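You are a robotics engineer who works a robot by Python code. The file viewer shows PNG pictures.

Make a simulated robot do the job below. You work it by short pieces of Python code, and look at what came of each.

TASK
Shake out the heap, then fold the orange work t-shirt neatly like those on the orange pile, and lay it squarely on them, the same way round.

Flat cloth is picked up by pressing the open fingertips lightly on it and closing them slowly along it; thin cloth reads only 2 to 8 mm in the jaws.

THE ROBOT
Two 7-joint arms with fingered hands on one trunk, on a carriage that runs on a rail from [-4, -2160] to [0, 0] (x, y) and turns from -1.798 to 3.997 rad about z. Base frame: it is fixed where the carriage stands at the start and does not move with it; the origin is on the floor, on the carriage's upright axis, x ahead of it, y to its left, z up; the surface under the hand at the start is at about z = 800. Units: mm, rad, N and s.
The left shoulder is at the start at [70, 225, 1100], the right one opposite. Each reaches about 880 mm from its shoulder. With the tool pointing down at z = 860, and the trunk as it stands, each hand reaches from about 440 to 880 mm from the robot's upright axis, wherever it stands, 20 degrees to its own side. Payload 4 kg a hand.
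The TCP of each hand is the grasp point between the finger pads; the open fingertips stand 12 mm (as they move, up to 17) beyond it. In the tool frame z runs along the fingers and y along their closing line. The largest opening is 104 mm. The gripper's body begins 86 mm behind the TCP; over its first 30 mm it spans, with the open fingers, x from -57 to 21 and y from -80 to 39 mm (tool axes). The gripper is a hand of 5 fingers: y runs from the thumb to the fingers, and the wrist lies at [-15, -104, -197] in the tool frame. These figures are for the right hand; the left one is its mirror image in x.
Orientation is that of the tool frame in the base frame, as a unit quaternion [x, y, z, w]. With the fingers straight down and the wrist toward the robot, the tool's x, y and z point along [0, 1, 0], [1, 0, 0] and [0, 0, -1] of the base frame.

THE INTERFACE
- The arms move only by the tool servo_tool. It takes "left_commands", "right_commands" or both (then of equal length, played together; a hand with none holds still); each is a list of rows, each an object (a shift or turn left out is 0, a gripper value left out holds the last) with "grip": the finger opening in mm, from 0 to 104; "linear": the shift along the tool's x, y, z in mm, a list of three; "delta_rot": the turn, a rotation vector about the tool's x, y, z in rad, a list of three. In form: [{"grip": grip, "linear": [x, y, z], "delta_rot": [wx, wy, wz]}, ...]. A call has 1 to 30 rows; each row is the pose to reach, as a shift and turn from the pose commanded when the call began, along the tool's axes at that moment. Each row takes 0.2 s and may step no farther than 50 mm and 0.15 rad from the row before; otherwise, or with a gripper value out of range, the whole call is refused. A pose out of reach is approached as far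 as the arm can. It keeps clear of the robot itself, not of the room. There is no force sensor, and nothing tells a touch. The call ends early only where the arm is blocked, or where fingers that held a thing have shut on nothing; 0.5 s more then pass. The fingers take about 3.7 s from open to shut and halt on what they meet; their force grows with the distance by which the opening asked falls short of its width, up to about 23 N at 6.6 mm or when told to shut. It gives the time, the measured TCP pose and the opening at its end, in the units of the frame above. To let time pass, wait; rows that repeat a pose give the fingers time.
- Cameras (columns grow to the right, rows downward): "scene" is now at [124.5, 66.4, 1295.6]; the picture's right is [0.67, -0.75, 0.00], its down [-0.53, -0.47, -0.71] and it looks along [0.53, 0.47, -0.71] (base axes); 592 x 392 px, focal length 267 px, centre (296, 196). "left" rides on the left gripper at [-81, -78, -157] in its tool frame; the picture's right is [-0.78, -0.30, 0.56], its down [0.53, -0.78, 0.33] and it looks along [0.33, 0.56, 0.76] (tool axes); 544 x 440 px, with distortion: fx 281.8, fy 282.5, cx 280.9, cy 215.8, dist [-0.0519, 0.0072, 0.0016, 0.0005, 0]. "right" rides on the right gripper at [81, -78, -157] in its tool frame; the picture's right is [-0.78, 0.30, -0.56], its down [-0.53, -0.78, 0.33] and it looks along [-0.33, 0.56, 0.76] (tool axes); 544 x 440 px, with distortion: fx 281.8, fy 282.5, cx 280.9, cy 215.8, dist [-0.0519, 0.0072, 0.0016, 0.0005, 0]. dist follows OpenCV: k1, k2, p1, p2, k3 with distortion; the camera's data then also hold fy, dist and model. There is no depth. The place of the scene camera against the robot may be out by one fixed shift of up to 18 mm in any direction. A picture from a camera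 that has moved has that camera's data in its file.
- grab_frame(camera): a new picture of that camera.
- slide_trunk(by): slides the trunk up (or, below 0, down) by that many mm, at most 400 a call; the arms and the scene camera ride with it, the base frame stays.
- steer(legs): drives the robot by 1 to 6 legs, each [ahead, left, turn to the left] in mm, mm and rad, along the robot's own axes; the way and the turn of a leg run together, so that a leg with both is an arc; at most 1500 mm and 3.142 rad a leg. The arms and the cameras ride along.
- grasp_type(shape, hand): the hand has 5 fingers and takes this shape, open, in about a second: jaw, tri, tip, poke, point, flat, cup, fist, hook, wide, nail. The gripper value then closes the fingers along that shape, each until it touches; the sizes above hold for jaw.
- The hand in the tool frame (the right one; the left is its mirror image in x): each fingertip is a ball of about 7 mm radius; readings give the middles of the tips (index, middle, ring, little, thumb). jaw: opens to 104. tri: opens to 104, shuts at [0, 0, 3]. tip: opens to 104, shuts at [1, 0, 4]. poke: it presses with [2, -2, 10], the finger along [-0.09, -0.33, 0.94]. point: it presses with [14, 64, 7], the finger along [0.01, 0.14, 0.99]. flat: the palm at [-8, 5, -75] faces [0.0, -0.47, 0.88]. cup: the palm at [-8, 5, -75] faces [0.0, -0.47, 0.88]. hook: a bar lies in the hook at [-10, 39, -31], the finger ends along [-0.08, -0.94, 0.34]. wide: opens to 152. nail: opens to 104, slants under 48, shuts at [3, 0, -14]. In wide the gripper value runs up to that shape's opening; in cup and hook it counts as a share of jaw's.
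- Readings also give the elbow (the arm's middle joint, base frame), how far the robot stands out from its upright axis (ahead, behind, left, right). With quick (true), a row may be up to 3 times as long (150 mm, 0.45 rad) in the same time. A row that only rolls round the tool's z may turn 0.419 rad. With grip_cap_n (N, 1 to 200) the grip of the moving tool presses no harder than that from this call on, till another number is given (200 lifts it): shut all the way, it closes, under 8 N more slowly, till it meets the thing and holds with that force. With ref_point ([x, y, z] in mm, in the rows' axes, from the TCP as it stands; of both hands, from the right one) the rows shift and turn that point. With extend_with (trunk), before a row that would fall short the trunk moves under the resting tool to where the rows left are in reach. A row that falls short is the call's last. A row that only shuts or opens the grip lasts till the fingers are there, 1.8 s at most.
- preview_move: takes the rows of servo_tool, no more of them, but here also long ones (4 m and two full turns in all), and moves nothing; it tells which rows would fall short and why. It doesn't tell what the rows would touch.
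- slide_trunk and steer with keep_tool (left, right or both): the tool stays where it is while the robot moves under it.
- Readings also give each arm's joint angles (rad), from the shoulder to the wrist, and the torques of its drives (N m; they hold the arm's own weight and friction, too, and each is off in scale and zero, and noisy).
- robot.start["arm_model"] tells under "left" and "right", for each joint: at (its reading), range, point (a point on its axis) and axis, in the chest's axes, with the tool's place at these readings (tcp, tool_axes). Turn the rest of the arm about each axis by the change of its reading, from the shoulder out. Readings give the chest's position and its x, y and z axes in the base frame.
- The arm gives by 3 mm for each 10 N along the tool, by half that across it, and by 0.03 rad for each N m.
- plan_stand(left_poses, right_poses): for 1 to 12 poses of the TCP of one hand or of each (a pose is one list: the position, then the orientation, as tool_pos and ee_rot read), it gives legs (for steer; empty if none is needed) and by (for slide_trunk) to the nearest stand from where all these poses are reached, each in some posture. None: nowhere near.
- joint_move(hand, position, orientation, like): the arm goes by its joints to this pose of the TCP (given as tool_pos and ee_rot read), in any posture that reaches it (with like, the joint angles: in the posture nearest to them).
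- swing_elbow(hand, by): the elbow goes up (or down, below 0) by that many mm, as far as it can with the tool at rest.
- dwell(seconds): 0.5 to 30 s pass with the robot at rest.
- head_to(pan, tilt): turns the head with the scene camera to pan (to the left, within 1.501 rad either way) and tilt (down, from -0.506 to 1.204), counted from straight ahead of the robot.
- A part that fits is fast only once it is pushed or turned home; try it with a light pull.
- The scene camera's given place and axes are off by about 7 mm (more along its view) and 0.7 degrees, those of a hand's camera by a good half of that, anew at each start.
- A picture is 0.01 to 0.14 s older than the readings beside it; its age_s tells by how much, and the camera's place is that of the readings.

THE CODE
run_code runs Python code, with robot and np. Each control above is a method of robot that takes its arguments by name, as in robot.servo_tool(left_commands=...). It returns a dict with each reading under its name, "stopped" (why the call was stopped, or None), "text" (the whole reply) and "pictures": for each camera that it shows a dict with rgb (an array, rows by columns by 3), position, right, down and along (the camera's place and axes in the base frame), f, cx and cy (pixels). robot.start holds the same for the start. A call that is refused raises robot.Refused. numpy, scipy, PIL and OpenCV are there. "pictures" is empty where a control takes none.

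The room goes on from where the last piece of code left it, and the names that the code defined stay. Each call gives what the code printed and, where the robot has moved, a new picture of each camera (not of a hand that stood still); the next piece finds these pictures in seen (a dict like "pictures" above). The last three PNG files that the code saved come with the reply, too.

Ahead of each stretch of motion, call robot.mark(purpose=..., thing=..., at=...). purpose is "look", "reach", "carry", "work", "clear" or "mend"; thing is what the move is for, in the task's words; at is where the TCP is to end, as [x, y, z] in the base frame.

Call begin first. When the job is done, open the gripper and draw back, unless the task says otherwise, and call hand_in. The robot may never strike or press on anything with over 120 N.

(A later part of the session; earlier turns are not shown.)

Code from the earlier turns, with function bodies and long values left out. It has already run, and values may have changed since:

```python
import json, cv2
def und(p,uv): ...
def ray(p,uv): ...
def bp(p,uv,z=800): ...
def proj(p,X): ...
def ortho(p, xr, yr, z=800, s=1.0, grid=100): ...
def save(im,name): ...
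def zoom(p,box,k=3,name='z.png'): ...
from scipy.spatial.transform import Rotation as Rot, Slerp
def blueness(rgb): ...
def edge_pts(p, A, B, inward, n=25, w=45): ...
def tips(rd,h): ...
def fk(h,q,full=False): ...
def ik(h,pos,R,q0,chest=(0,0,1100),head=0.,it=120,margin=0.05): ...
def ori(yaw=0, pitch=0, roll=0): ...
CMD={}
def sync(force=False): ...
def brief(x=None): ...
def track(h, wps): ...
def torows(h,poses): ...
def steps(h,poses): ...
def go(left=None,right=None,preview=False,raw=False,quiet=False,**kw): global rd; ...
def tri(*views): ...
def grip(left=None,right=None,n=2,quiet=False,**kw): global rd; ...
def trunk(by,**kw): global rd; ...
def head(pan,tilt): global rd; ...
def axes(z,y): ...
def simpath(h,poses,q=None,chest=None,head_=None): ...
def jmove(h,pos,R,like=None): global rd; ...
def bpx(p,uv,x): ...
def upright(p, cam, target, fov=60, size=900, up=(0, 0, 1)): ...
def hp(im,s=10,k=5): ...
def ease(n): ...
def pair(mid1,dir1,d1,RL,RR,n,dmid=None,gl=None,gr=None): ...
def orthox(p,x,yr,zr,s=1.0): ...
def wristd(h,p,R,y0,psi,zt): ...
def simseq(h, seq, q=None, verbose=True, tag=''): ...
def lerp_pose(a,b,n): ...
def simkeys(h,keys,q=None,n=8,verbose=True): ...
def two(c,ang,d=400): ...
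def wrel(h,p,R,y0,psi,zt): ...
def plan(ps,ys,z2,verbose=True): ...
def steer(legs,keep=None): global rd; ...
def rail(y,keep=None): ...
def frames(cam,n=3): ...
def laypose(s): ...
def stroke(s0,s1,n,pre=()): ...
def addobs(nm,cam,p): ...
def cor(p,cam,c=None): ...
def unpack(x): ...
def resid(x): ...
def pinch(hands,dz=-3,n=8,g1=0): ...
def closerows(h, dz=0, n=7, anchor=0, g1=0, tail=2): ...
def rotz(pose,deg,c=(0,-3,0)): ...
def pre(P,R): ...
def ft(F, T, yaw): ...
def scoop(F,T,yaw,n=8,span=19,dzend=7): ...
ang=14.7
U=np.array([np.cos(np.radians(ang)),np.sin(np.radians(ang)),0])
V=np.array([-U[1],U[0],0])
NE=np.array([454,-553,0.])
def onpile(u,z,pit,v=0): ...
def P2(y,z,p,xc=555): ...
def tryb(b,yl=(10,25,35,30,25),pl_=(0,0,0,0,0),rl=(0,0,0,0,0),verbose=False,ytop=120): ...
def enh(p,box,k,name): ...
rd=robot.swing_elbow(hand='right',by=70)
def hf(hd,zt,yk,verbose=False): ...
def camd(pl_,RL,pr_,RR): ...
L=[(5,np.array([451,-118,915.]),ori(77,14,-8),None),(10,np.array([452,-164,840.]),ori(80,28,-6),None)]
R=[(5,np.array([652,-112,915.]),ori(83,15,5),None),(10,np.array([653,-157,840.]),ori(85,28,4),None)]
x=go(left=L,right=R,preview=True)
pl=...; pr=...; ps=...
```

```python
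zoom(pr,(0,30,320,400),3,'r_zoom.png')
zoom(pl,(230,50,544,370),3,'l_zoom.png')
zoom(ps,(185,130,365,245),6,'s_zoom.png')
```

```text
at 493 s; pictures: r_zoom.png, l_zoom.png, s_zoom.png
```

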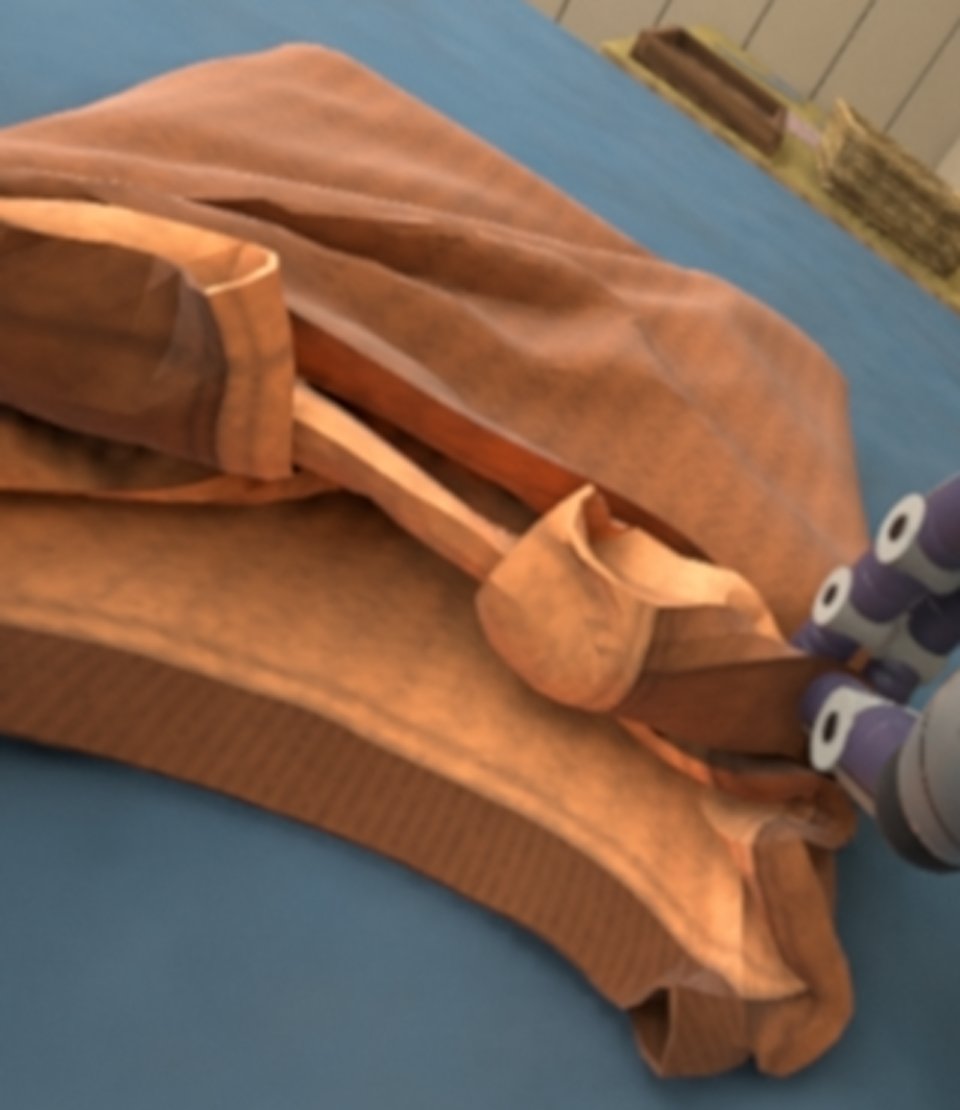

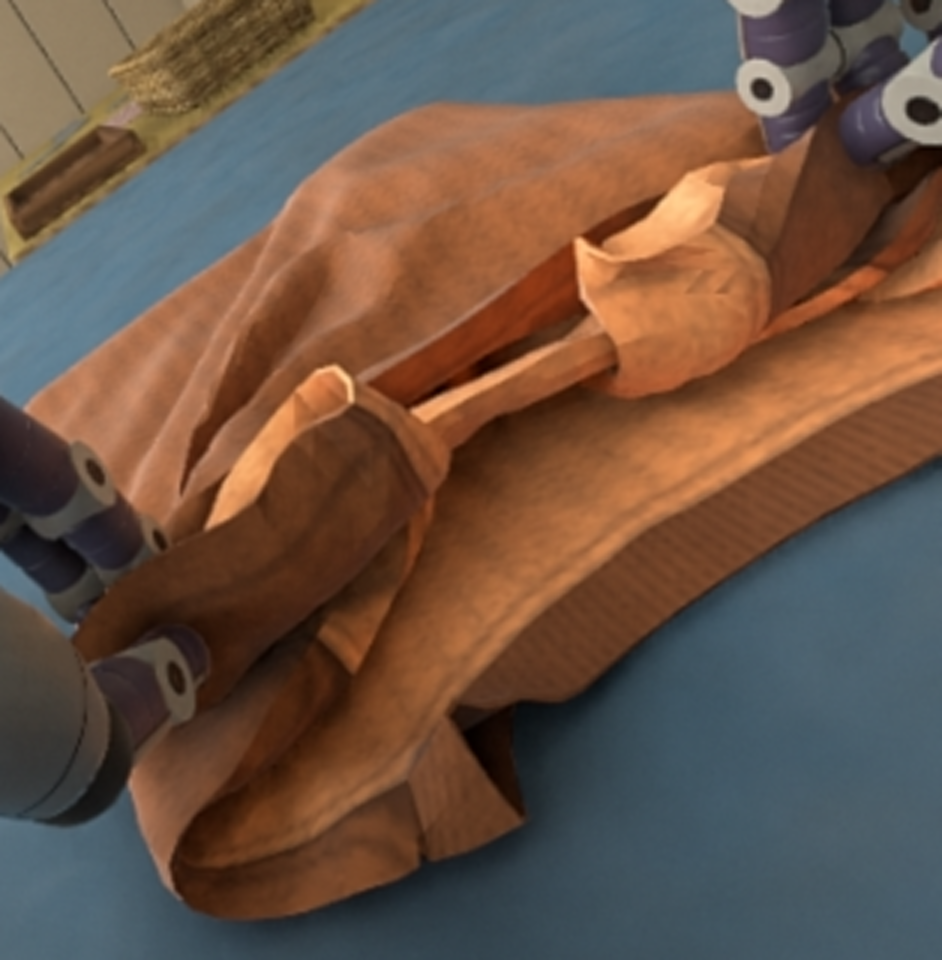

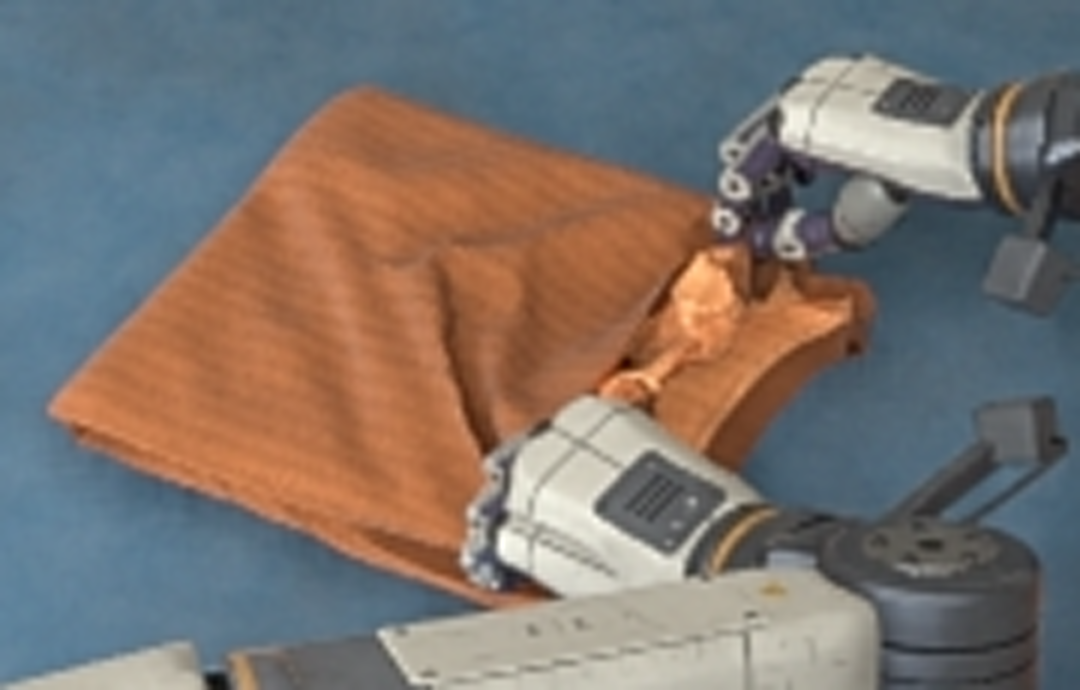

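```python
rz=lambda u,v:(u/3,30+v/3); lz=lambda u,v:(230+u/3,50+v/3); sz=lambda u,v:(185+u/6,130+v/6)
print('near flap corner',tri((pr,rz(274,258)),(pl,lz(335,368))))
print('far flap tip',tri((pr,rz(590,487)),(pl,lz(578,240))))
print('far neck tip',tri((pr,rz(665,1072)),(ps,sz(858,352))))
print('fold near corner',[bp(ps,sz(50,412),z)[0].round() for z in (808,815)])
print('fold far corner',[bp(ps,sz(365,88),z)[0].round() for z in (815,825)])
print('near shoulder',[bp(pl,lz(180,890),z)[0].round() for z in (806,815)],[bp(pl,lz(250,918),z)[0].round() for z in (803,)])
print('near neck tip',[bp(pl,lz(520,820),z)[0].round() for z in (803,812)])
print('far shoulder',[bp(pr,rz(850,1000),z)[0].round() for z in (806,815)],[bp(pr,rz(780,1075),z)[0].round() for z in (803,812)],[bp(pr,rz(850,820),z)[0].round() for z in (815,825)])
for uv in ((300,295),(450,400),(600,485),(715,562)): print('dark edge',[bp(pr,rz(*uv),z)[0].round() for z in (835,845,855)])
for uv in ((370,380),(480,305),(575,235),(650,200)): print('dark edge L',[bp(pl,lz(*uv),z)[0].round() for z in (835,845,855)])
```

```text
near flap corner (array([ 521.3, -153.6,  869.9]), [0.9, 0.9])
far flap tip (array([ 583.7, -146.8,  856.9]), [0.2, 0.2])
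far neck tip (array([ 644. , -218.2,  794.6]), [1.1, 1.1])
fold near corner [array([416., 114., 808.]), array([412., 107., 815.])]
fold far corner [array([689., 115., 815.]), array([679., 106., 825.])]
near shoulder [array([ 429., -192.,  806.]), array([ 433., -200.,  815.])] [array([ 441., -205.,  803.])]
near neck tip [array([ 498., -219.,  803.]), array([ 497., -225.,  812.])]
far shoulder [array([ 681., -198.,  806.]), array([ 674., -204.,  815.])] [array([ 665., -216.,  803.]), array([ 659., -221.,  812.])] [array([ 677., -158.,  815.]), array([ 669., -168.,  825.])]
dark edge [array([509., -96., 835.]), array([ 514., -114.,  845.]), array([ 520., -132.,  855.])]
dark edge [array([ 549., -106.,  835.]), array([ 551., -123.,  845.]), array([ 553., -139.,  855.])]
dark edge [array([ 589., -107.,  835.]), array([ 587., -124.,  845.]), array([ 586., -141.,  855.])]
dark edge [array([ 623., -113.,  835.]), array([ 618., -130.,  845.]), array([ 614., -146.,  855.])]
dark edge L [array([ 537., -104.,  835.]), array([ 533., -123.,  845.]), array([ 529., -141.,  855.])]
dark edge L [array([ 574., -105.,  835.]), array([ 567., -124.,  845.]), array([ 559., -142.,  855.])]
dark edge L [array([ 607., -104.,  835.]), array([ 597., -122.,  845.]), array([ 587., -141.,  855.])]
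dark edge L [array([ 625., -112.,  835.]), array([ 613., -130.,  845.]), array([ 602., -148.,  855.])]
at 493 s; pictures: none, as the robot has not moved
```

```python
L=[(3,np.array([452,-184,834.]),None,None)]
R=[(3,np.array([652,-182,835.]),None,None)]
x=go(left=L,right=R,preview=True)
if 'every row is in reach' in x['text']:
    go(left=L,right=R,quiet=True)
    robot.mark(purpose='clear',thing='hem of the folded t-shirt',at=[450,-205,900])
    L=[(1,np.array([452,-187,837.]),None,12),(2,np.array([452,-194,841.]),None,24),(4,np.array([451,-216,850.]),ori(79,22,-6),30),(8,np.array([448,-200,900.]),ori(80,8,-6),60)]
    R=[(1,np.array([652,-185,838.]),None,12),(2,np.array([652,-192,842.]),None,24),(4,np.array([653,-216,851.]),ori(85,22,4),30),(8,np.array([655,-200,900.]),ori(86,8,4),60)]
    x=go(left=L,right=R,preview=True)
    if 'every row is in reach' in x['text']:
        go(left=L,right=R)
        ps=cor(frames('scene',3),'scene'); pl=cor(frames('left',3),'left'); pr=cor(frames('right',3),'right')
        save(ortho(ps,(330,780),(-280,200),z=815,s=1.8,grid=50),'s_ortho.png')
        save(ortho(pl,(390,720),(-260,-40),z=820,s=3,grid=20),'l_ortho.png')
        save(ortho(pr,(390,720),(-260,-40),z=820,s=3,grid=20),'r_ortho.png')
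```

```text
left max step [8.816 0.   ]
right max step [10.773  0.   ]
every row is in reach
left fingertips at the last pose, as now bent (base frame): [[460.0, -171.0, 836.0], [444.0, -170.0, 835.0], [425.0, -173.0, 834.0], [409.0, -174.0, 845.0], [454.0, -186.0, 834.0]]
right fingertips at the last pose, as now bent (base frame): [[645.0, -167.0, 838.0], [662.0, -173.0, 837.0], [680.0, -180.0, 836.0], [695.0, -185.0, 846.0], [651.0, -182.0, 837.0]]
left max step [15.878  0.073]
right max step [15.574  0.073]
every row is in reach
left fingertips at the last pose, as now bent (base frame): [[456.0, -187.0, 897.0], [440.0, -187.0, 896.0], [421.0, -190.0, 898.0], [406.0, -187.0, 909.0], [450.0, -201.0, 901.0]]
right fingertips at the last pose, as now bent (base frame): [[648.0, -185.0, 898.0], [665.0, -192.0, 898.0], [683.0, -198.0, 899.0], [698.0, -199.0, 910.0], [654.0, -199.0, 902.0]]
t 497.3 stopped None base [3.7, -489.5, 0.823] chest [-1.2, -491.8, 1205.7] head [-0.349, 0.852]
left [447.5, -200.1, 899.0] z [ 0.13  0.12 -0.98] y [0.17 0.97 0.14] open 59.1 q [1.07, -0.173, -1.449, 1.428, 0.274, -1.953, 1.934] elb [137.0, -126.0, 1049.0] err [-0.5 -0.1 -1. ] 0.001
right [654.7, -200.3, 900.0] z [-0.06  0.14 -0.99] y [0.07 0.99 0.14] open 58.7 q [1.07, 0.904, -1.152, 1.319, 1.667, -0.799, -0.468] elb [536.0, -621.0, 1105.0] err [-0.3 -0.3  0. ] 0.004
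at 497 s; pictures: scene, right, left, s_ortho.png, l_ortho.png, r_ortho.png
```

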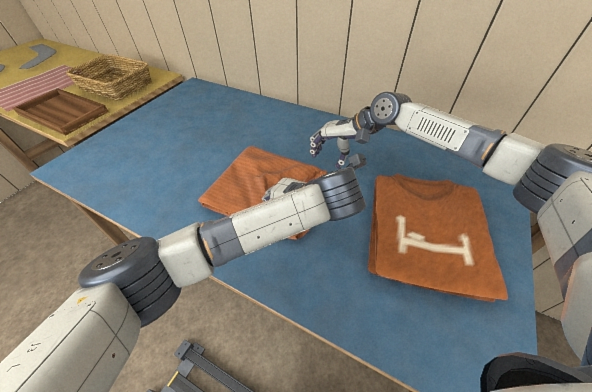

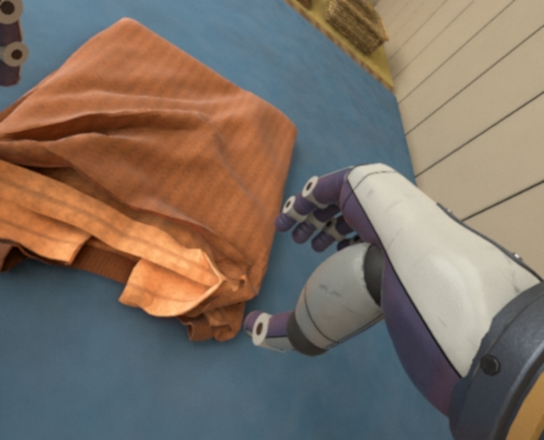

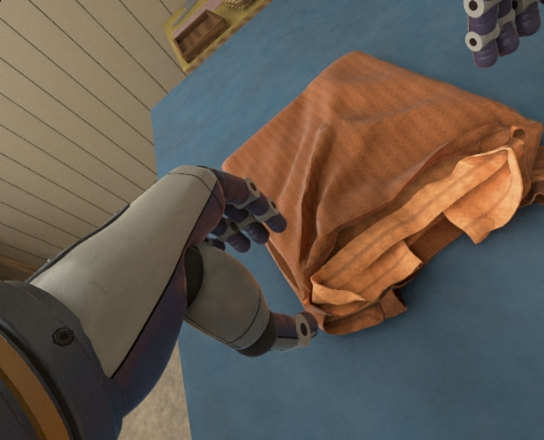

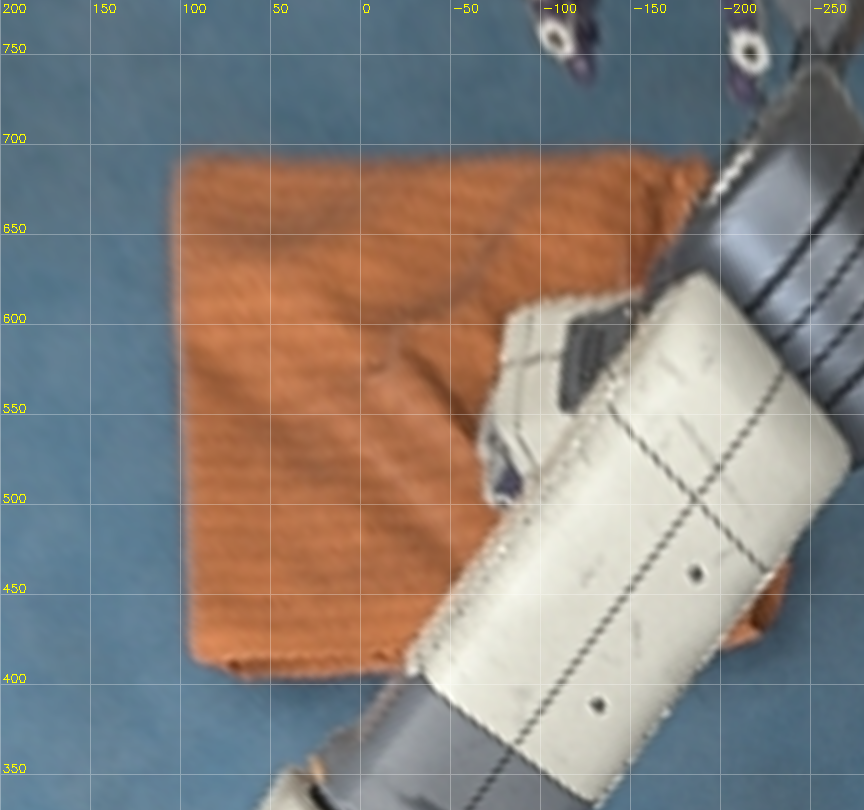

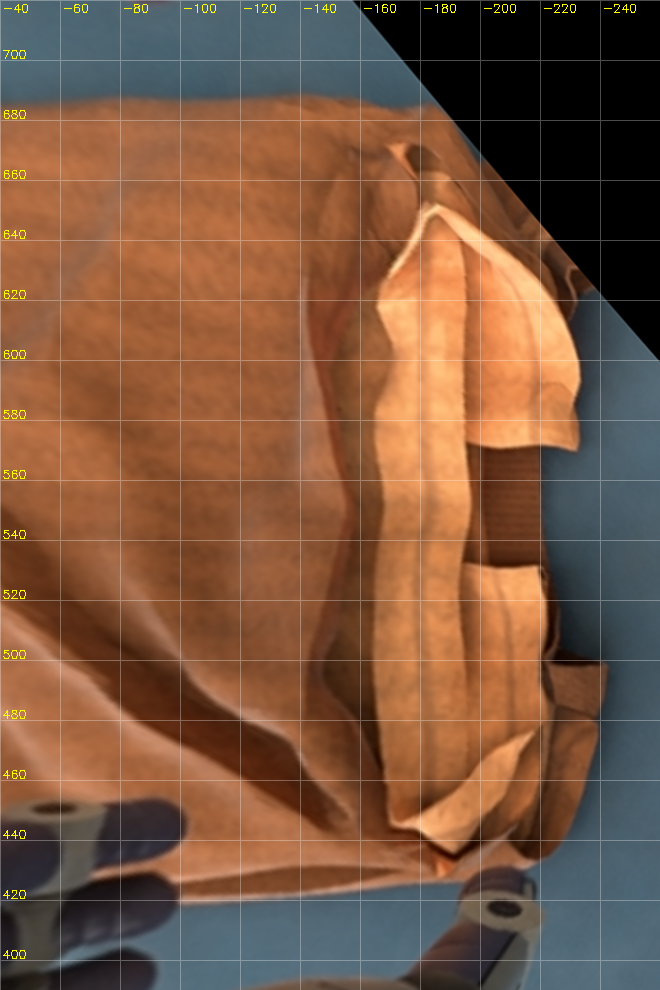

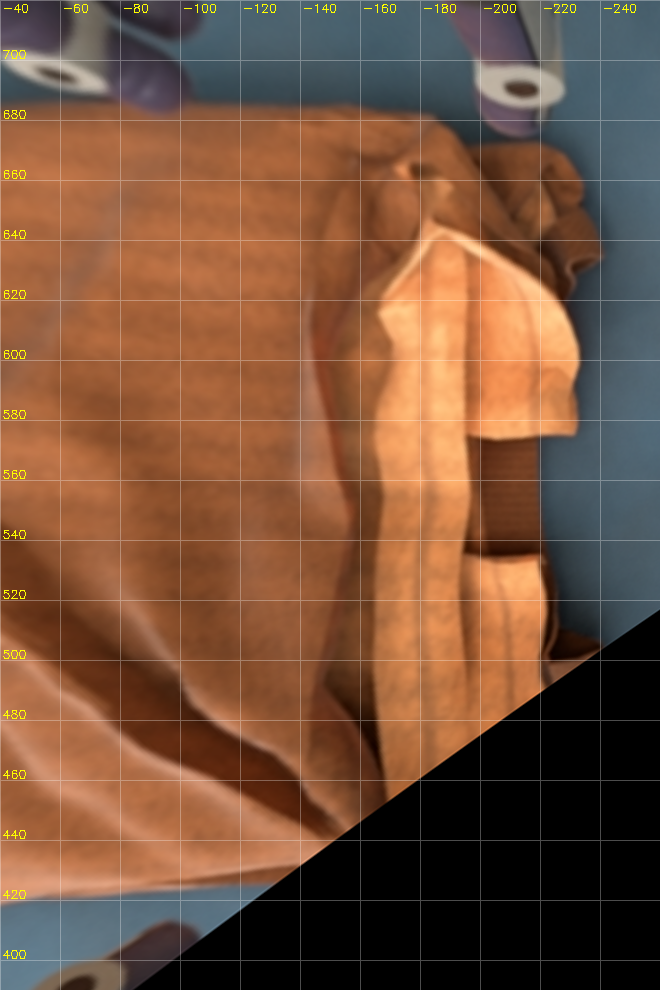

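```python
def ft2(F,T,yaw,roll):
    F=np.array(F,float);T=np.array(T,float); d=F-T; n=np.linalg.norm(d); pit=np.degrees(np.arcsin(d[2]/n))
    R=ori(yaw,pit,roll); return (F+T)/2-3.5*R.apply([0,0,1]),R,n-15
def scoop2(F,yaw,roll,s0,zT,zF0,zF1,n=11,span=24,fadv=4):
    u=np.array([np.cos(np.radians(yaw)),np.sin(np.radians(yaw)),0]); out=[]
    for i in range(0,n+1):
        k=i/n; Fi=np.array([F[0],F[1],zF0+(zF1-zF0)*k])-u*fadv*k; Ti=Fi-u*(s0+(span-s0)*k); Ti[2]=zT
        out.append(ft2(Fi,Ti,yaw,roll))
    p,R,g=out[-1]
    return out+[(p,R,0.)]*3
SL=scoop2((458,-155),85,-5,94,805.5,813,810); SR=scoop2((654,-152),88,5,97,805.5,813,810)
print([ (a[0].round(),round(a[2])) for a in (SL[0],SL[-4],SR[0],SR[-4])])
print('cam',min(camd(a[0],a[1],b[0],b[1]) for a,b in zip(SL,SR)))
AL=track('left',[(3,SL[0][0]+[0,0,45],SL[0][1],SL[0][2]),(6,SL[0][0]+[0,0,5],None,None)])
AR=track('right',[(3,SR[0][0]+[0,0,45],SR[0][1],SR[0][2]),(6,SR[0][0]+[0,0,5],None,None)])
x=go(left=AL+SL,right=AR+SR,raw=True,preview=True)
b=(-491,47.1,1206)
ql,_,_=simseq('left',[(p,r,b) for p,r,g in AL+SL]); qr,_,_=simseq('right',[(p,r,b) for p,r,g in AR+SR])
```

```text
[(array([ 454., -202.,  813.]), 79), (array([ 456., -172.,  811.]), 9), (array([ 653., -201.,  813.]), 82), (array([ 654., -169.,  811.]), 9)]
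cam 70.08032911434064
left max step [16.218  0.046]
right max step [16.057  0.031]
every row is in reach
left fingertips at the last pose, as now bent (base frame): [[465.0, -135.0, 814.0], [448.0, -133.0, 813.0], [431.0, -132.0, 815.0], [415.0, -130.0, 826.0], [453.0, -208.0, 801.0]]
right fingertips at the last pose, as now bent (base frame): [[648.0, -132.0, 815.0], [665.0, -132.0, 814.0], [682.0, -133.0, 816.0], [698.0, -134.0, 827.0], [652.0, -206.0, 802.0]]
 left worst 0.7 margins [1.91 0.17 1.03 1.12 2.58 0.06 0.99] q [ 0.97 -0.21 -1.54  1.16  0.19 -1.79  2.02] elb [ 135. -150. 1022.]
 right worst 0.6 margins [1.9  1.12 1.39 1.01 1.07 1.18 2.22] q [ 0.94  0.72 -1.1   1.05  1.79 -0.71 -0.78] elb [ 518. -575. 1057.]
at 497 s; pictures: scene
```

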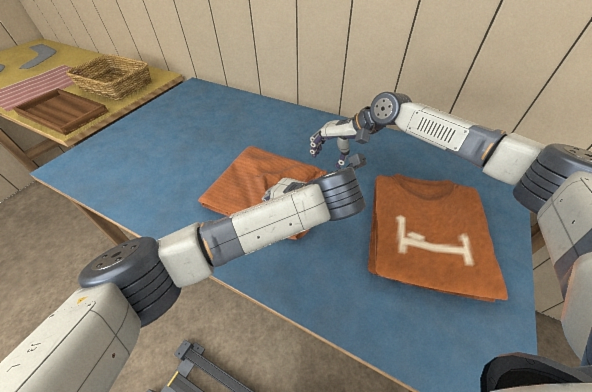

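```python
DD=float(np.linalg.norm(SL[-1][0]-SR[-1][0])); print(DD, ang, NE)
def onp(u,z,pit,v=0):
    c=NE+U*u+V*v+[0,0,z]; return (c+V*DD/2,ori(ang-3,pit,-4)),(c-V*DD/2,ori(ang+3,pit,4))
print('cam',camd(*onp(0,1100,0)[0],*onp(0,1100,0)[1]))
YB=NE[1]-NE[0]*np.tan(np.radians(ang)); print('base y on the pile axis',YB,'dist to near edge',NE[0]/U[0])
for zt in (1250,):
  for i,(h,q,S) in enumerate((('left',ql,SL),('right',qr,SR))):
    b0=(-491,47.1,1206); b1=(-491,47.1,zt); b2=(YB,ang,zt)
    P=onp(0,1160,-3)[i]; Z=Rot.from_euler('z',47.1-ang,degrees=True)
    Pp=(Z.apply(P[0]-[0,YB,0])+[0,-491,0],Z*P[1])
    p0,R0,_=S[-1]
    print(h,Pp[0].round())
    q,_=simkeys(h,[(p0,R0,b0),(p0+[0,15,65],R0,b0),(p0+[0,15,65+zt-1206],R0,b1),((p0+Pp[0])/2+[0,10,70],Slerp([0,1],Rot.concatenate([R0,Pp[1]]))(0.5),b1),(*Pp,b1)],q)
    simkeys(h,[(*P,b2),(*onp(0,1110,-3)[i],b2),(*onp(150,1000,-8)[i],b2),(*onp(268,862,-12)[i],b2),(*onp(300,880,-10)[i],b2),(*onp(310,930,0)[i],b2)],q)
```

```text
197.4998542141746 14.7 [ 454. -553.    0.]
cam 66.15387652272071
base y on the pile axis -672.1046703571807 dist to near edge 469.363316100537
left [ 247.  -80. 1160.]
1 left worst 0.1 margins [1.9  0.19 1.04 1.14 2.62 0.11 0.99] q [ 1.07 -0.17 -1.46  1.29  0.24 -1.9   1.95] elb [ 138. -126. 1048.]
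2 left worst 0.1 margins [1.9  0.23 1.1  1.23 2.62 0.11 1.05] q [ 1.07 -0.17 -1.46  1.29  0.24 -1.9   1.95] elb [ 138. -126. 1092.]
3 left worst 0.1 margins [1.7  0.29 1.12 0.56 2.25 0.03 1.09] q [ 1.26  0.27 -1.28  1.96  0.61 -1.98  1.67] elb [  48.   -5. 1155.]
4 left worst 0.0 margins [1.62 0.71 1.32 0.33 1.76 0.04 1.38] q [ 1.35  0.61 -0.93  2.19  1.1  -1.91  1.26] elb [ -59.   45. 1199.]
1 left worst 0.1 margins [1.63 1.02 1.57 0.28 1.78 0.11 1.74] q [ 1.25  0.65 -0.99  2.23  0.99 -1.83  1.26] elb [ 222. -181. 1171.]
2 left worst 0.0 margins [1.74 0.92 1.45 0.34 1.91 0.23 1.78] q [ 1.16  0.52 -1.11  1.61  0.86 -1.45  0.92] elb [ 245. -217. 1137.]
3 left worst 0.3 margins [1.81 0.54 1.41 0.61 1.95 0.6  2.12] q [ 1.16  0.14 -1.14  0.64  0.91 -1.03  0.47] elb [ 308. -330. 1123.]
4 left worst 0.7 margins [1.71 0.39 1.42 0.28 1.9  0.99 2.55] q [ 1.26 -0.01 -1.1   0.31  0.97 -0.93  0.29] elb [ 331. -374. 1153.]
5 left worst 0.7 margins [1.73 0.44 1.41 0.38 1.92 1.05 2.43] q [ 1.22  0.2  -1.16  0.78  0.82 -0.95  0.57] elb [ 307. -308. 1141.]
right [ 392. -214. 1160.]
1 right worst 0.1 margins [1.91 1.13 1.43 1.03 1.08 1.23 2.25] q [ 1.06  0.76 -1.13  1.14  1.73 -0.78 -0.62] elb [ 530. -574. 1085.]
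2 right worst 0.1 margins [1.91 1.16 1.43 1.1  1.13 1.23 2.38] q [ 1.06  0.76 -1.13  1.14  1.73 -0.78 -0.62] elb [ 530. -574. 1129.]
3 right worst 0.0 margins [1.66 1.21 1.3  0.62 1.22 0.94 2.37] q [ 1.31  0.94 -1.25  1.9   1.14 -1.06  0.63] elb [ 548. -619. 1199.]
4 right worst 0.0 margins [1.38 1.12 1.32 0.33 1.64 0.3  1.65] q [ 1.58  0.72 -1.2   2.19  1.22 -1.7   1.35] elb [ 549. -539. 1261.]
1 right worst 0.1 margins [1.4  1.12 1.3  0.28 1.66 0.31 1.63] q [ 1.49  0.74 -1.27  2.23  1.1  -1.64  1.38] elb [  434. -1014.  1235.]
2 right worst 0.0 margins [1.5  0.97 1.19 0.34 1.8  0.41 1.67] q [ 1.35  0.57 -1.38  1.61  1.   -1.31  1.03] elb [ 448. -961. 1188.]
3 right worst 0.3 margins [1.64 0.56 1.16 0.61 1.75 0.74 2.01] q [ 1.23  0.16 -1.39  0.64  1.11 -0.96  0.52] elb [ 444. -823. 1141.]
4 right worst 0.7 margins [1.68 0.4  1.18 0.27 1.68 1.05 2.5 ] q [ 1.29  0.   -1.33  0.31  1.18 -0.9   0.31] elb [ 437. -771. 1160.]
5 right worst 0.6 margins [1.66 0.45 1.16 0.38 1.71 1.1  2.36] q [ 1.31  0.22 -1.41  0.78  1.01 -0.88  0.65] elb [ 454. -844. 1166.]
at 497 s; pictures: none, as the robot has not moved
```

```python
robot.mark(purpose='reach',thing='collar end of the folded t-shirt, all layers',at=[456,-172,811])
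go(left=AL,right=AR,raw=True)
print(tips(rd,'left').round(),tips(rd,'right').round())
```

```text
t 498.9 stopped None base [3.7, -489.5, 0.823] chest [-1.9, -492.1, 1207.0] head [-0.349, 0.852]
left [452.6, -201.2, 818.3] z [ 0.1   0.08 -0.99] y [0.09 0.99 0.08] open 78.9 q [1.047, -0.222, -1.595, 1.203, 0.389, -1.785, 2.1] elb [143.0, -144.0, 1043.0] err [-1.   0.9  0.6] 0.006
right [652.3, -201.4, 819.3] z [-0.08  0.08 -0.99] y [0.03 1.   0.08] open 83.7 q [0.979, 0.792, -1.154, 1.131, 1.71, -0.789, -0.649] elb [525.0, -593.0, 1073.0] err [-0.3 -0.7  1.6] 0.002
[[ 463. -154.  819.]
 [ 447. -152.  818.]
 [ 429. -152.  821.]
 [ 413. -152.  833.]
 [ 449. -249.  811.]] [[ 648. -152.  820.]
 [ 664. -152.  818.]
 [ 682. -154.  821.]
 [ 698. -156.  835.]
 [ 651. -250.  812.]]
at 499 s; pictures: scene, right, left
```

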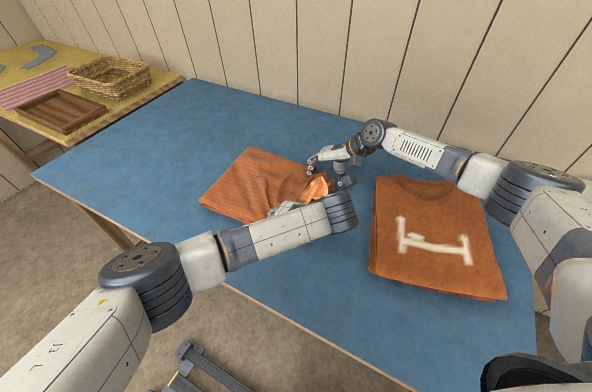

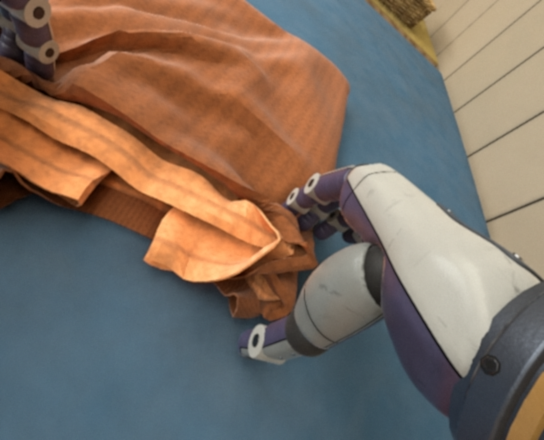

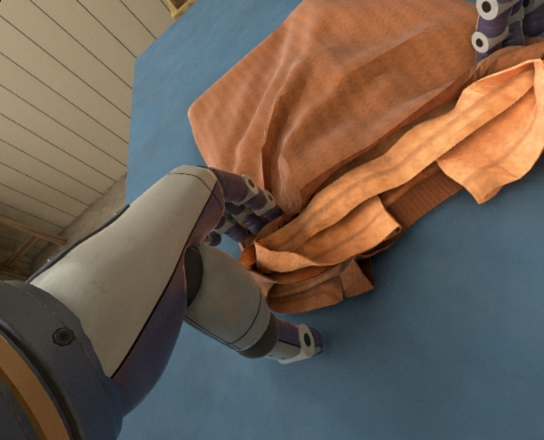

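```python
SL=scoop2((457,-154),85,-5,94,805,814.5,812.5,n=12); SR=scoop2((653,-152),88,5,97,805,815.5,813,n=12)
print([round(np.degrees(np.arcsin(a[1].apply([0,1,0])[2])),1) for a in (SL[0],SL[-1],SR[0],SR[-1])])
x=go(left=SL,right=SR,raw=True,preview=True)
if 'every row is in reach' in x['text']:
    go(left=SL,right=SR,raw=True)
    print(tips(rd,'left').round(),tips(rd,'right').round()); print(rd['left_fingertips'],rd['right_fingertips'])
```

```text
[np.float64(5.8), np.float64(17.4), np.float64(6.2), np.float64(18.4)]
left max step [4.71  0.051]
right max step [4.135 0.055]
every row is in reach
left fingertips at the last pose, as now bent (base frame): [[465.0, -125.0, 823.0], [448.0, -123.0, 821.0], [431.0, -123.0, 824.0], [414.0, -125.0, 836.0], [451.0, -215.0, 795.0]]
right fingertips at the last pose, as now bent (base frame): [[647.0, -123.0, 825.0], [664.0, -123.0, 823.0], [682.0, -123.0, 826.0], [698.0, -128.0, 839.0], [650.0, -215.0, 795.0]]
t 503.3 stopped None base [3.7, -489.5, 0.823] chest [-3.0, -492.9, 1205.3] head [-0.349, 0.852]
left [454.1, -170.7, 817.2] z [ 0.12  0.3  -0.95] y [0.07 0.95 0.31] open 9.0 q [1.014, -0.25, -1.655, 1.129, 0.185, -1.833, 2.087] elb [144.0, -156.9, 1033.0] err [-1.1  0.2  5.1] 0.013
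right [651.4, -170.1, 816.4] z [-0.08  0.32 -0.94] y [0.03 0.95 0.32] open 15.4 q [0.836, 0.738, -0.97, 1.079, 1.901, -0.661, -0.946] elb [508.0, -593.0, 1038.0] err [-1.3 -1.   4.1] 0.001
[[ 464. -158.  817.]
 [ 445. -155.  816.]
 [ 427. -162.  817.]
 [ 410. -162.  827.]
 [ 458. -179.  814.]] [[ 646. -154.  817.]
 [ 663. -154.  818.]
 [ 680. -160.  817.]
 [ 696. -163.  827.]
 [ 650. -175.  816.]]
[[-8.7, 12.9, 5.2], [10.4, 13.6, 4.2], [28.1, 6.4, 0.0], [43.3, 8.5, -11.8], [-4.2, -8.2, 0.9]] [[5.9, 15.3, 4.5], [-11.6, 16.1, 3.2], [-28.2, 11.0, 0.7], [-43.4, 11.3, -11.7], [1.1, -4.9, -0.8]]
at 503 s; pictures: scene, right, left
```

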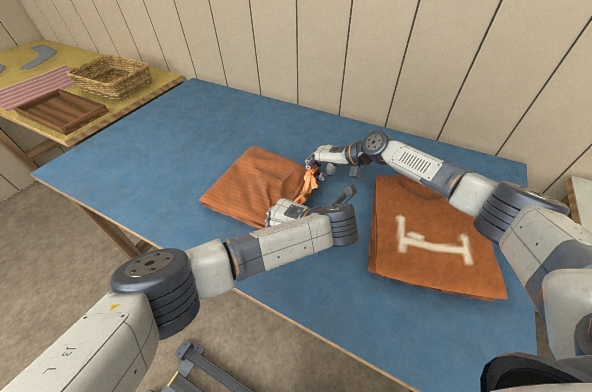

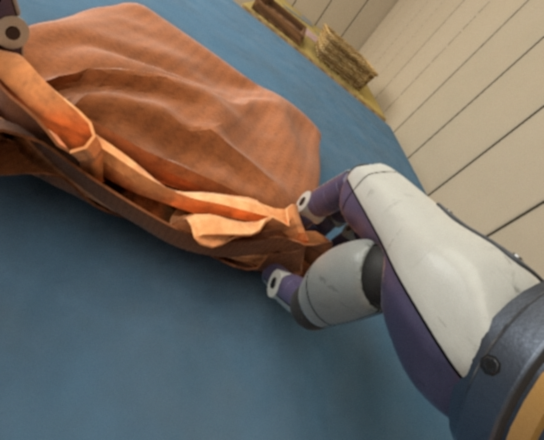

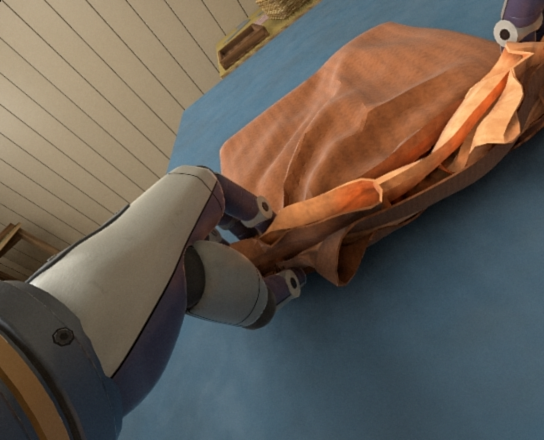

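```python
robot.mark(purpose='carry',thing='folded t-shirt to the orange pile',at=[688,-390,862])
pL,RL=CMD['left']; pR,RR=CMD['right']
L=[(5,pL+[0,18,75],ori(83,10,-6),None)]; R=[(5,pR+[0,18,75],ori(87,10,5),None)]
x=go(left=L,right=R,preview=True)
if 'every row is in reach' in x['text']:
    go(left=L,right=R); print(rd['left_fingertips'],rd['right_fingertips'])
    pl=cor(frames('left',3),'left'); pr=cor(frames('right',3),'right')
    zoom(pr,(0,30,340,400),3,'r_zoom.png'); zoom(pl,(210,20,544,390),3,'l_zoom.png')
```

```text
left max step [19.869  0.035]
right max step [19.869  0.038]
every row is in reach
left fingertips at the last pose, as now bent (base frame): [[466.0, -140.0, 885.0], [447.0, -137.0, 884.0], [428.0, -142.0, 884.0], [412.0, -141.0, 896.0], [458.0, -161.0, 885.0]]
right fingertips at the last pose, as now bent (base frame): [[647.0, -136.0, 887.0], [664.0, -136.0, 887.0], [681.0, -142.0, 887.0], [697.0, -143.0, 898.0], [651.0, -156.0, 887.0]]
t 505.1 stopped None base [3.7, -489.5, 0.823] chest [-0.9, -491.6, 1205.3] head [-0.349, 0.852]
left [454.4, -152.4, 886.2] z [ 0.12  0.16 -0.98] y [0.12 0.98 0.17] open 3.2 q [1.143, -0.127, -1.522, 1.347, 0.351, -1.869, 1.995] elb [135.0, -107.0, 1067.0] err [-0.8  0.5 -0.9] 0.003
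right [652.9, -151.2, 887.2] z [-0.08  0.18 -0.98] y [0.05 0.98 0.17] open 11.3 q [1.08, 0.759, -1.138, 1.155, 1.695, -0.791, -0.553] elb [531.0, -573.0, 1091.0] err [ 0.2 -0.1 -0.1] 0.002
[[-8.6, 9.7, 5.6], [11.4, 12.7, 4.0], [26.8, 4.0, -0.2], [41.5, 5.5, -12.2], [-1.8, -8.4, 2.0]] [[7.0, 14.9, 3.8], [-9.9, 14.8, 3.5], [-26.9, 8.6, 1.1], [-42.2, 10.2, -12.4], [2.2, -5.7, 1.3]]
at 505 s; pictures: scene, right, left, r_zoom.png, l_zoom.png
```

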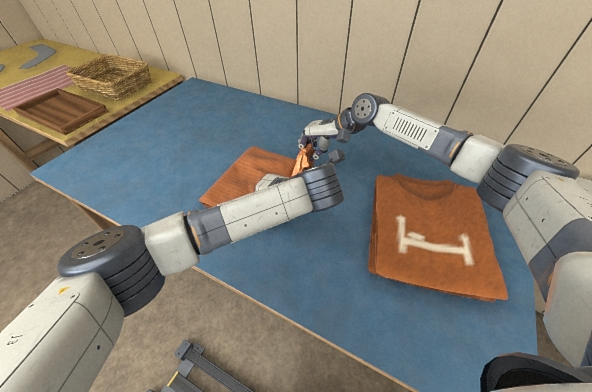

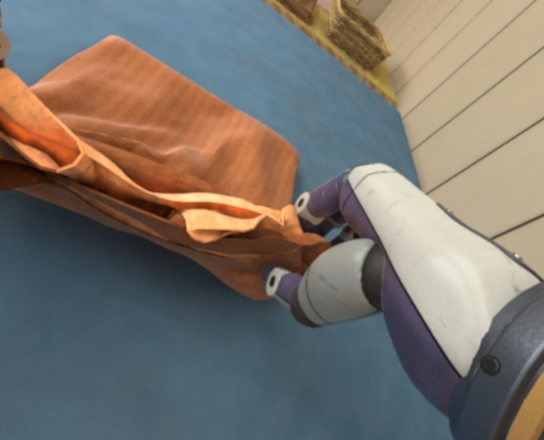

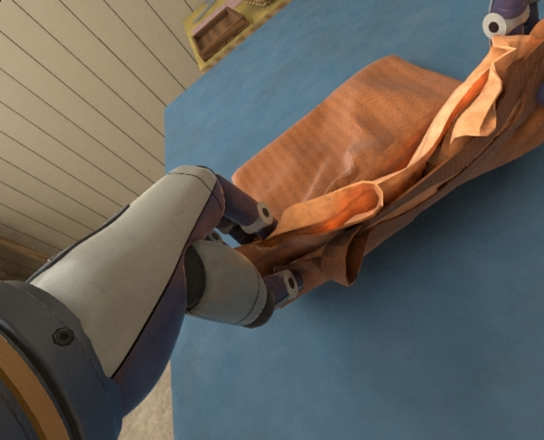

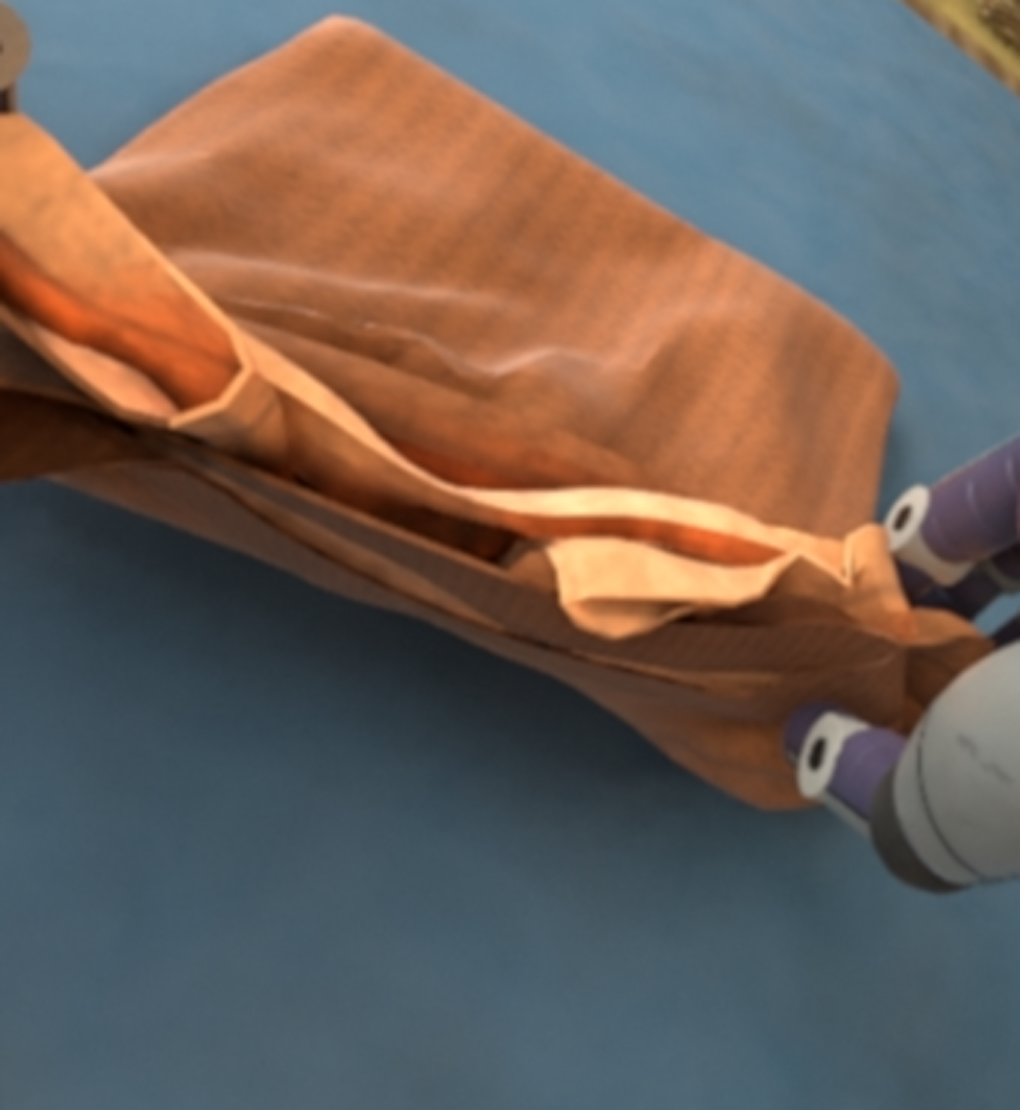

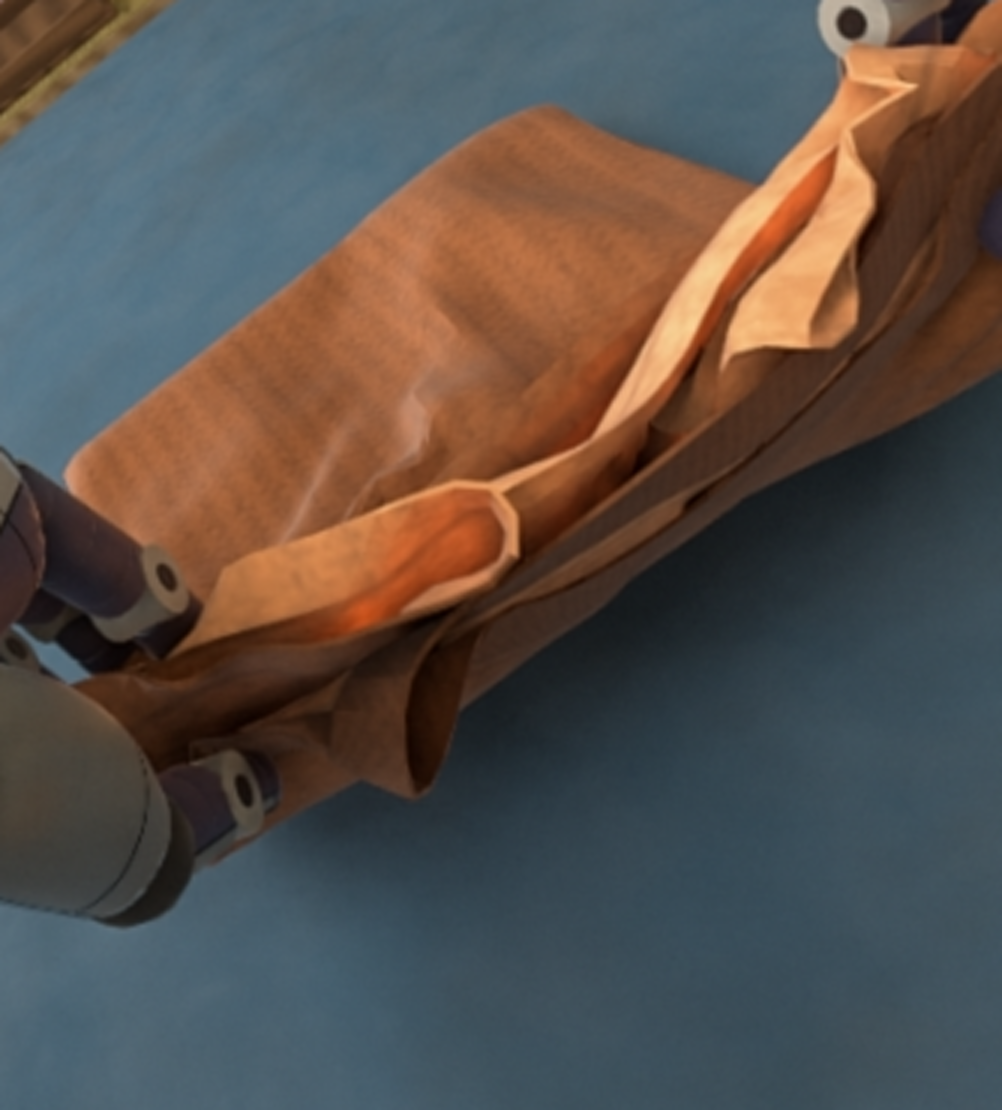

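```python
pl=cor(frames('left',6),'left'); ps=cor(frames('scene',4),'scene')
im=pl['rgb'][190:320,220:400].astype(np.float32)
im=cv2.resize(im,None,fx=6,fy=6,interpolation=cv2.INTER_CUBIC); im=255*np.clip(im/170,0,1)**0.8
save(im.astype(np.uint8),'l_zoom.png')
pr=cor(frames('right',6),'right')
im=pr['rgb'][20:220,0:160].astype(np.float32)
im=cv2.resize(im,None,fx=5,fy=5,interpolation=cv2.INTER_CUBIC); im=255*np.clip(im/220,0,1)**0.8
save(im.astype(np.uint8),'r_zoom.png')
t=tips(rd,'left'); print(t.round()); print([np.round(proj(pl,q)) for q in t])
```

```text
[[ 465. -143.  883.]
 [ 445. -138.  883.]
 [ 428. -145.  884.]
 [ 413. -143.  895.]
 [ 455. -161.  883.]]
[array([[292., 254.]]), array([[268., 263.]]), array([[251., 282.]]), array([[225., 287.]]), array([[289., 280.]])]
at 505 s; pictures: l_zoom.png, r_zoom.png
```

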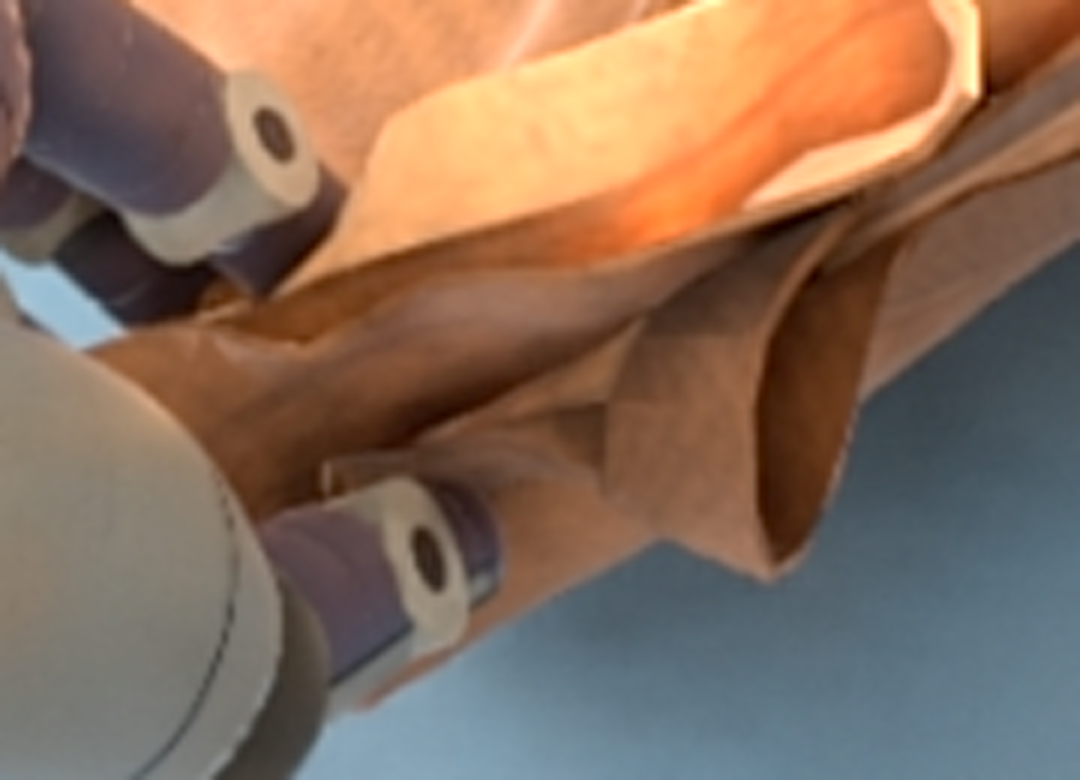

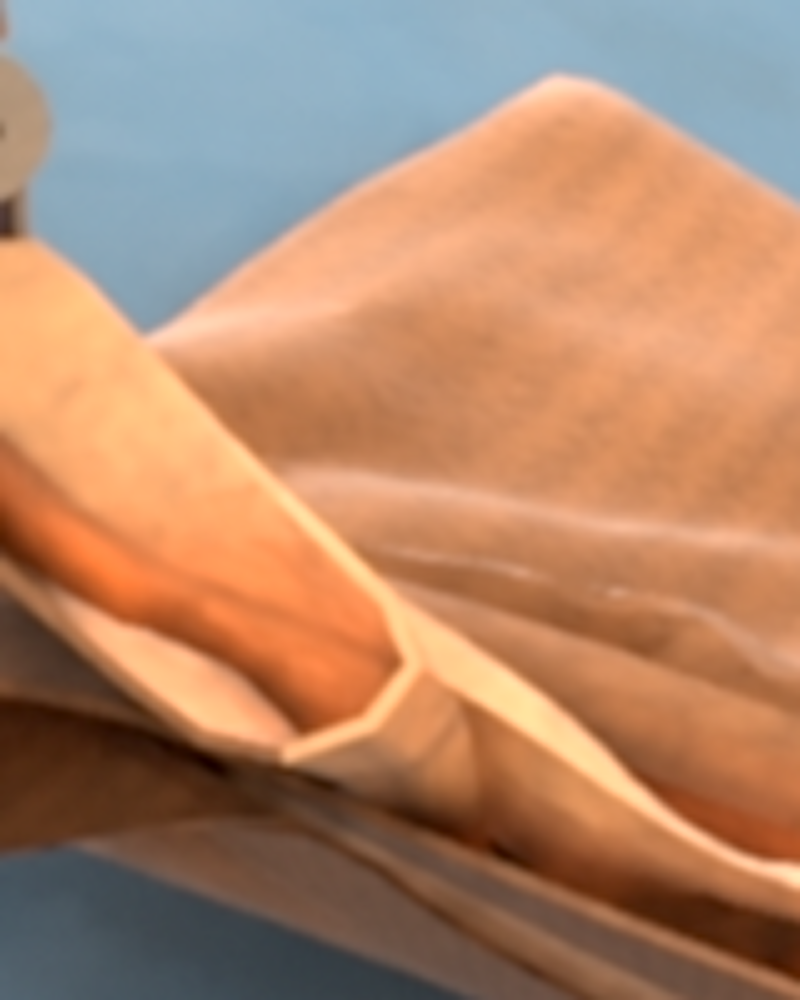

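```python
pl_before=pl
trunk(50)
pL,RL=CMD['left']; pR,RR=CMD['right']
L=[(6,pL+[0,45,110],ori(76,0,-9),None)]; R=[(6,pR+[0,45,110],ori(82,0,4),None)]
x=go(left=L,right=R,preview=True)
if 'every row is in reach' in x['text']:
    go(left=L,right=R); print(rd['left_fingertips'],rd['right_fingertips'])
    pl=cor(frames('left',6),'left')
    im=pl['rgb'][190:320,220:400].astype(np.float32)
    im=cv2.resize(im,None,fx=6,fy=6,interpolation=cv2.INTER_CUBIC); im=255*np.clip(im/170,0,1)**0.8
    save(im.astype(np.uint8),'l_zoom.png')
```

```text
t 506.7 stopped None base [3.7, -489.5, 0.823] chest [-0.8, -491.4, 1255.6] head [-0.349, 0.852]
left [454.6, -152.2, 935.7] z [ 0.12  0.16 -0.98] y [0.12 0.98 0.17] open 1.6 q [1.141, -0.129, -1.522, 1.344, 0.351, -1.868, 1.995] elb [135.0, -107.0, 1116.9] err [0. 0. 0.] 0.0
right [652.4, -150.8, 936.5] z [-0.08  0.18 -0.98] y [0.05 0.98 0.17] open 11.3 q [1.087, 0.761, -1.157, 1.155, 1.707, -0.78, -0.555] elb [532.0, -573.0, 1142.0] err [0. 0. 0.] 0.0
left max step [25.09   0.047]
right max step [25.09   0.041]
every row is in reach
left fingertips at the last pose, as now bent (base frame): [[465.0, -99.0, 1042.0], [447.0, -95.0, 1041.0], [428.0, -98.0, 1042.0], [413.0, -93.0, 1052.0], [455.0, -116.0, 1045.0]]
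right fingertips at the last pose, as now bent (base frame): [[647.0, -91.0, 1044.0], [664.0, -94.0, 1043.0], [680.0, -101.0, 1045.0], [697.0, -102.0, 1057.0], [649.0, -111.0, 1047.0]]
t 508.6 stopped None base [3.7, -489.5, 0.823] chest [-1.1, -491.6, 1256.7] head [-0.349, 0.852]
left [454.3, -107.6, 1046.6] z [ 0.16 -0.04 -0.99] y [0.25 0.97 0.  ] open 1.4 q [1.412, 0.072, -1.435, 1.503, 0.731, -1.74, 1.868] elb [108.0, -38.0, 1206.0] err [-0.3 -0.4  0.9] 0.009
right [652.2, -106.2, 1047.2] z [-0.07  0.01 -1.  ] y [0.14 0.99 0.  ] open 10.8 q [1.395, 0.611, -1.251, 1.044, 1.543, -1.065, -0.236] elb [537.0, -506.0, 1212.0] err [-0.2 -0.4  0.7] 0.005
[[-7.0, 11.1, 4.6], [11.1, 11.5, 4.2], [27.7, 1.5, -0.3], [42.1, 3.8, -12.2], [-1.7, -8.0, 3.4]] [[6.8, 13.5, 3.8], [-9.6, 13.9, 3.0], [-26.9, 8.6, 1.1], [-42.2, 10.2, -12.4], [1.9, -6.2, 1.1]]
at 509 s; pictures: scene, right, left, l_zoom.png
```

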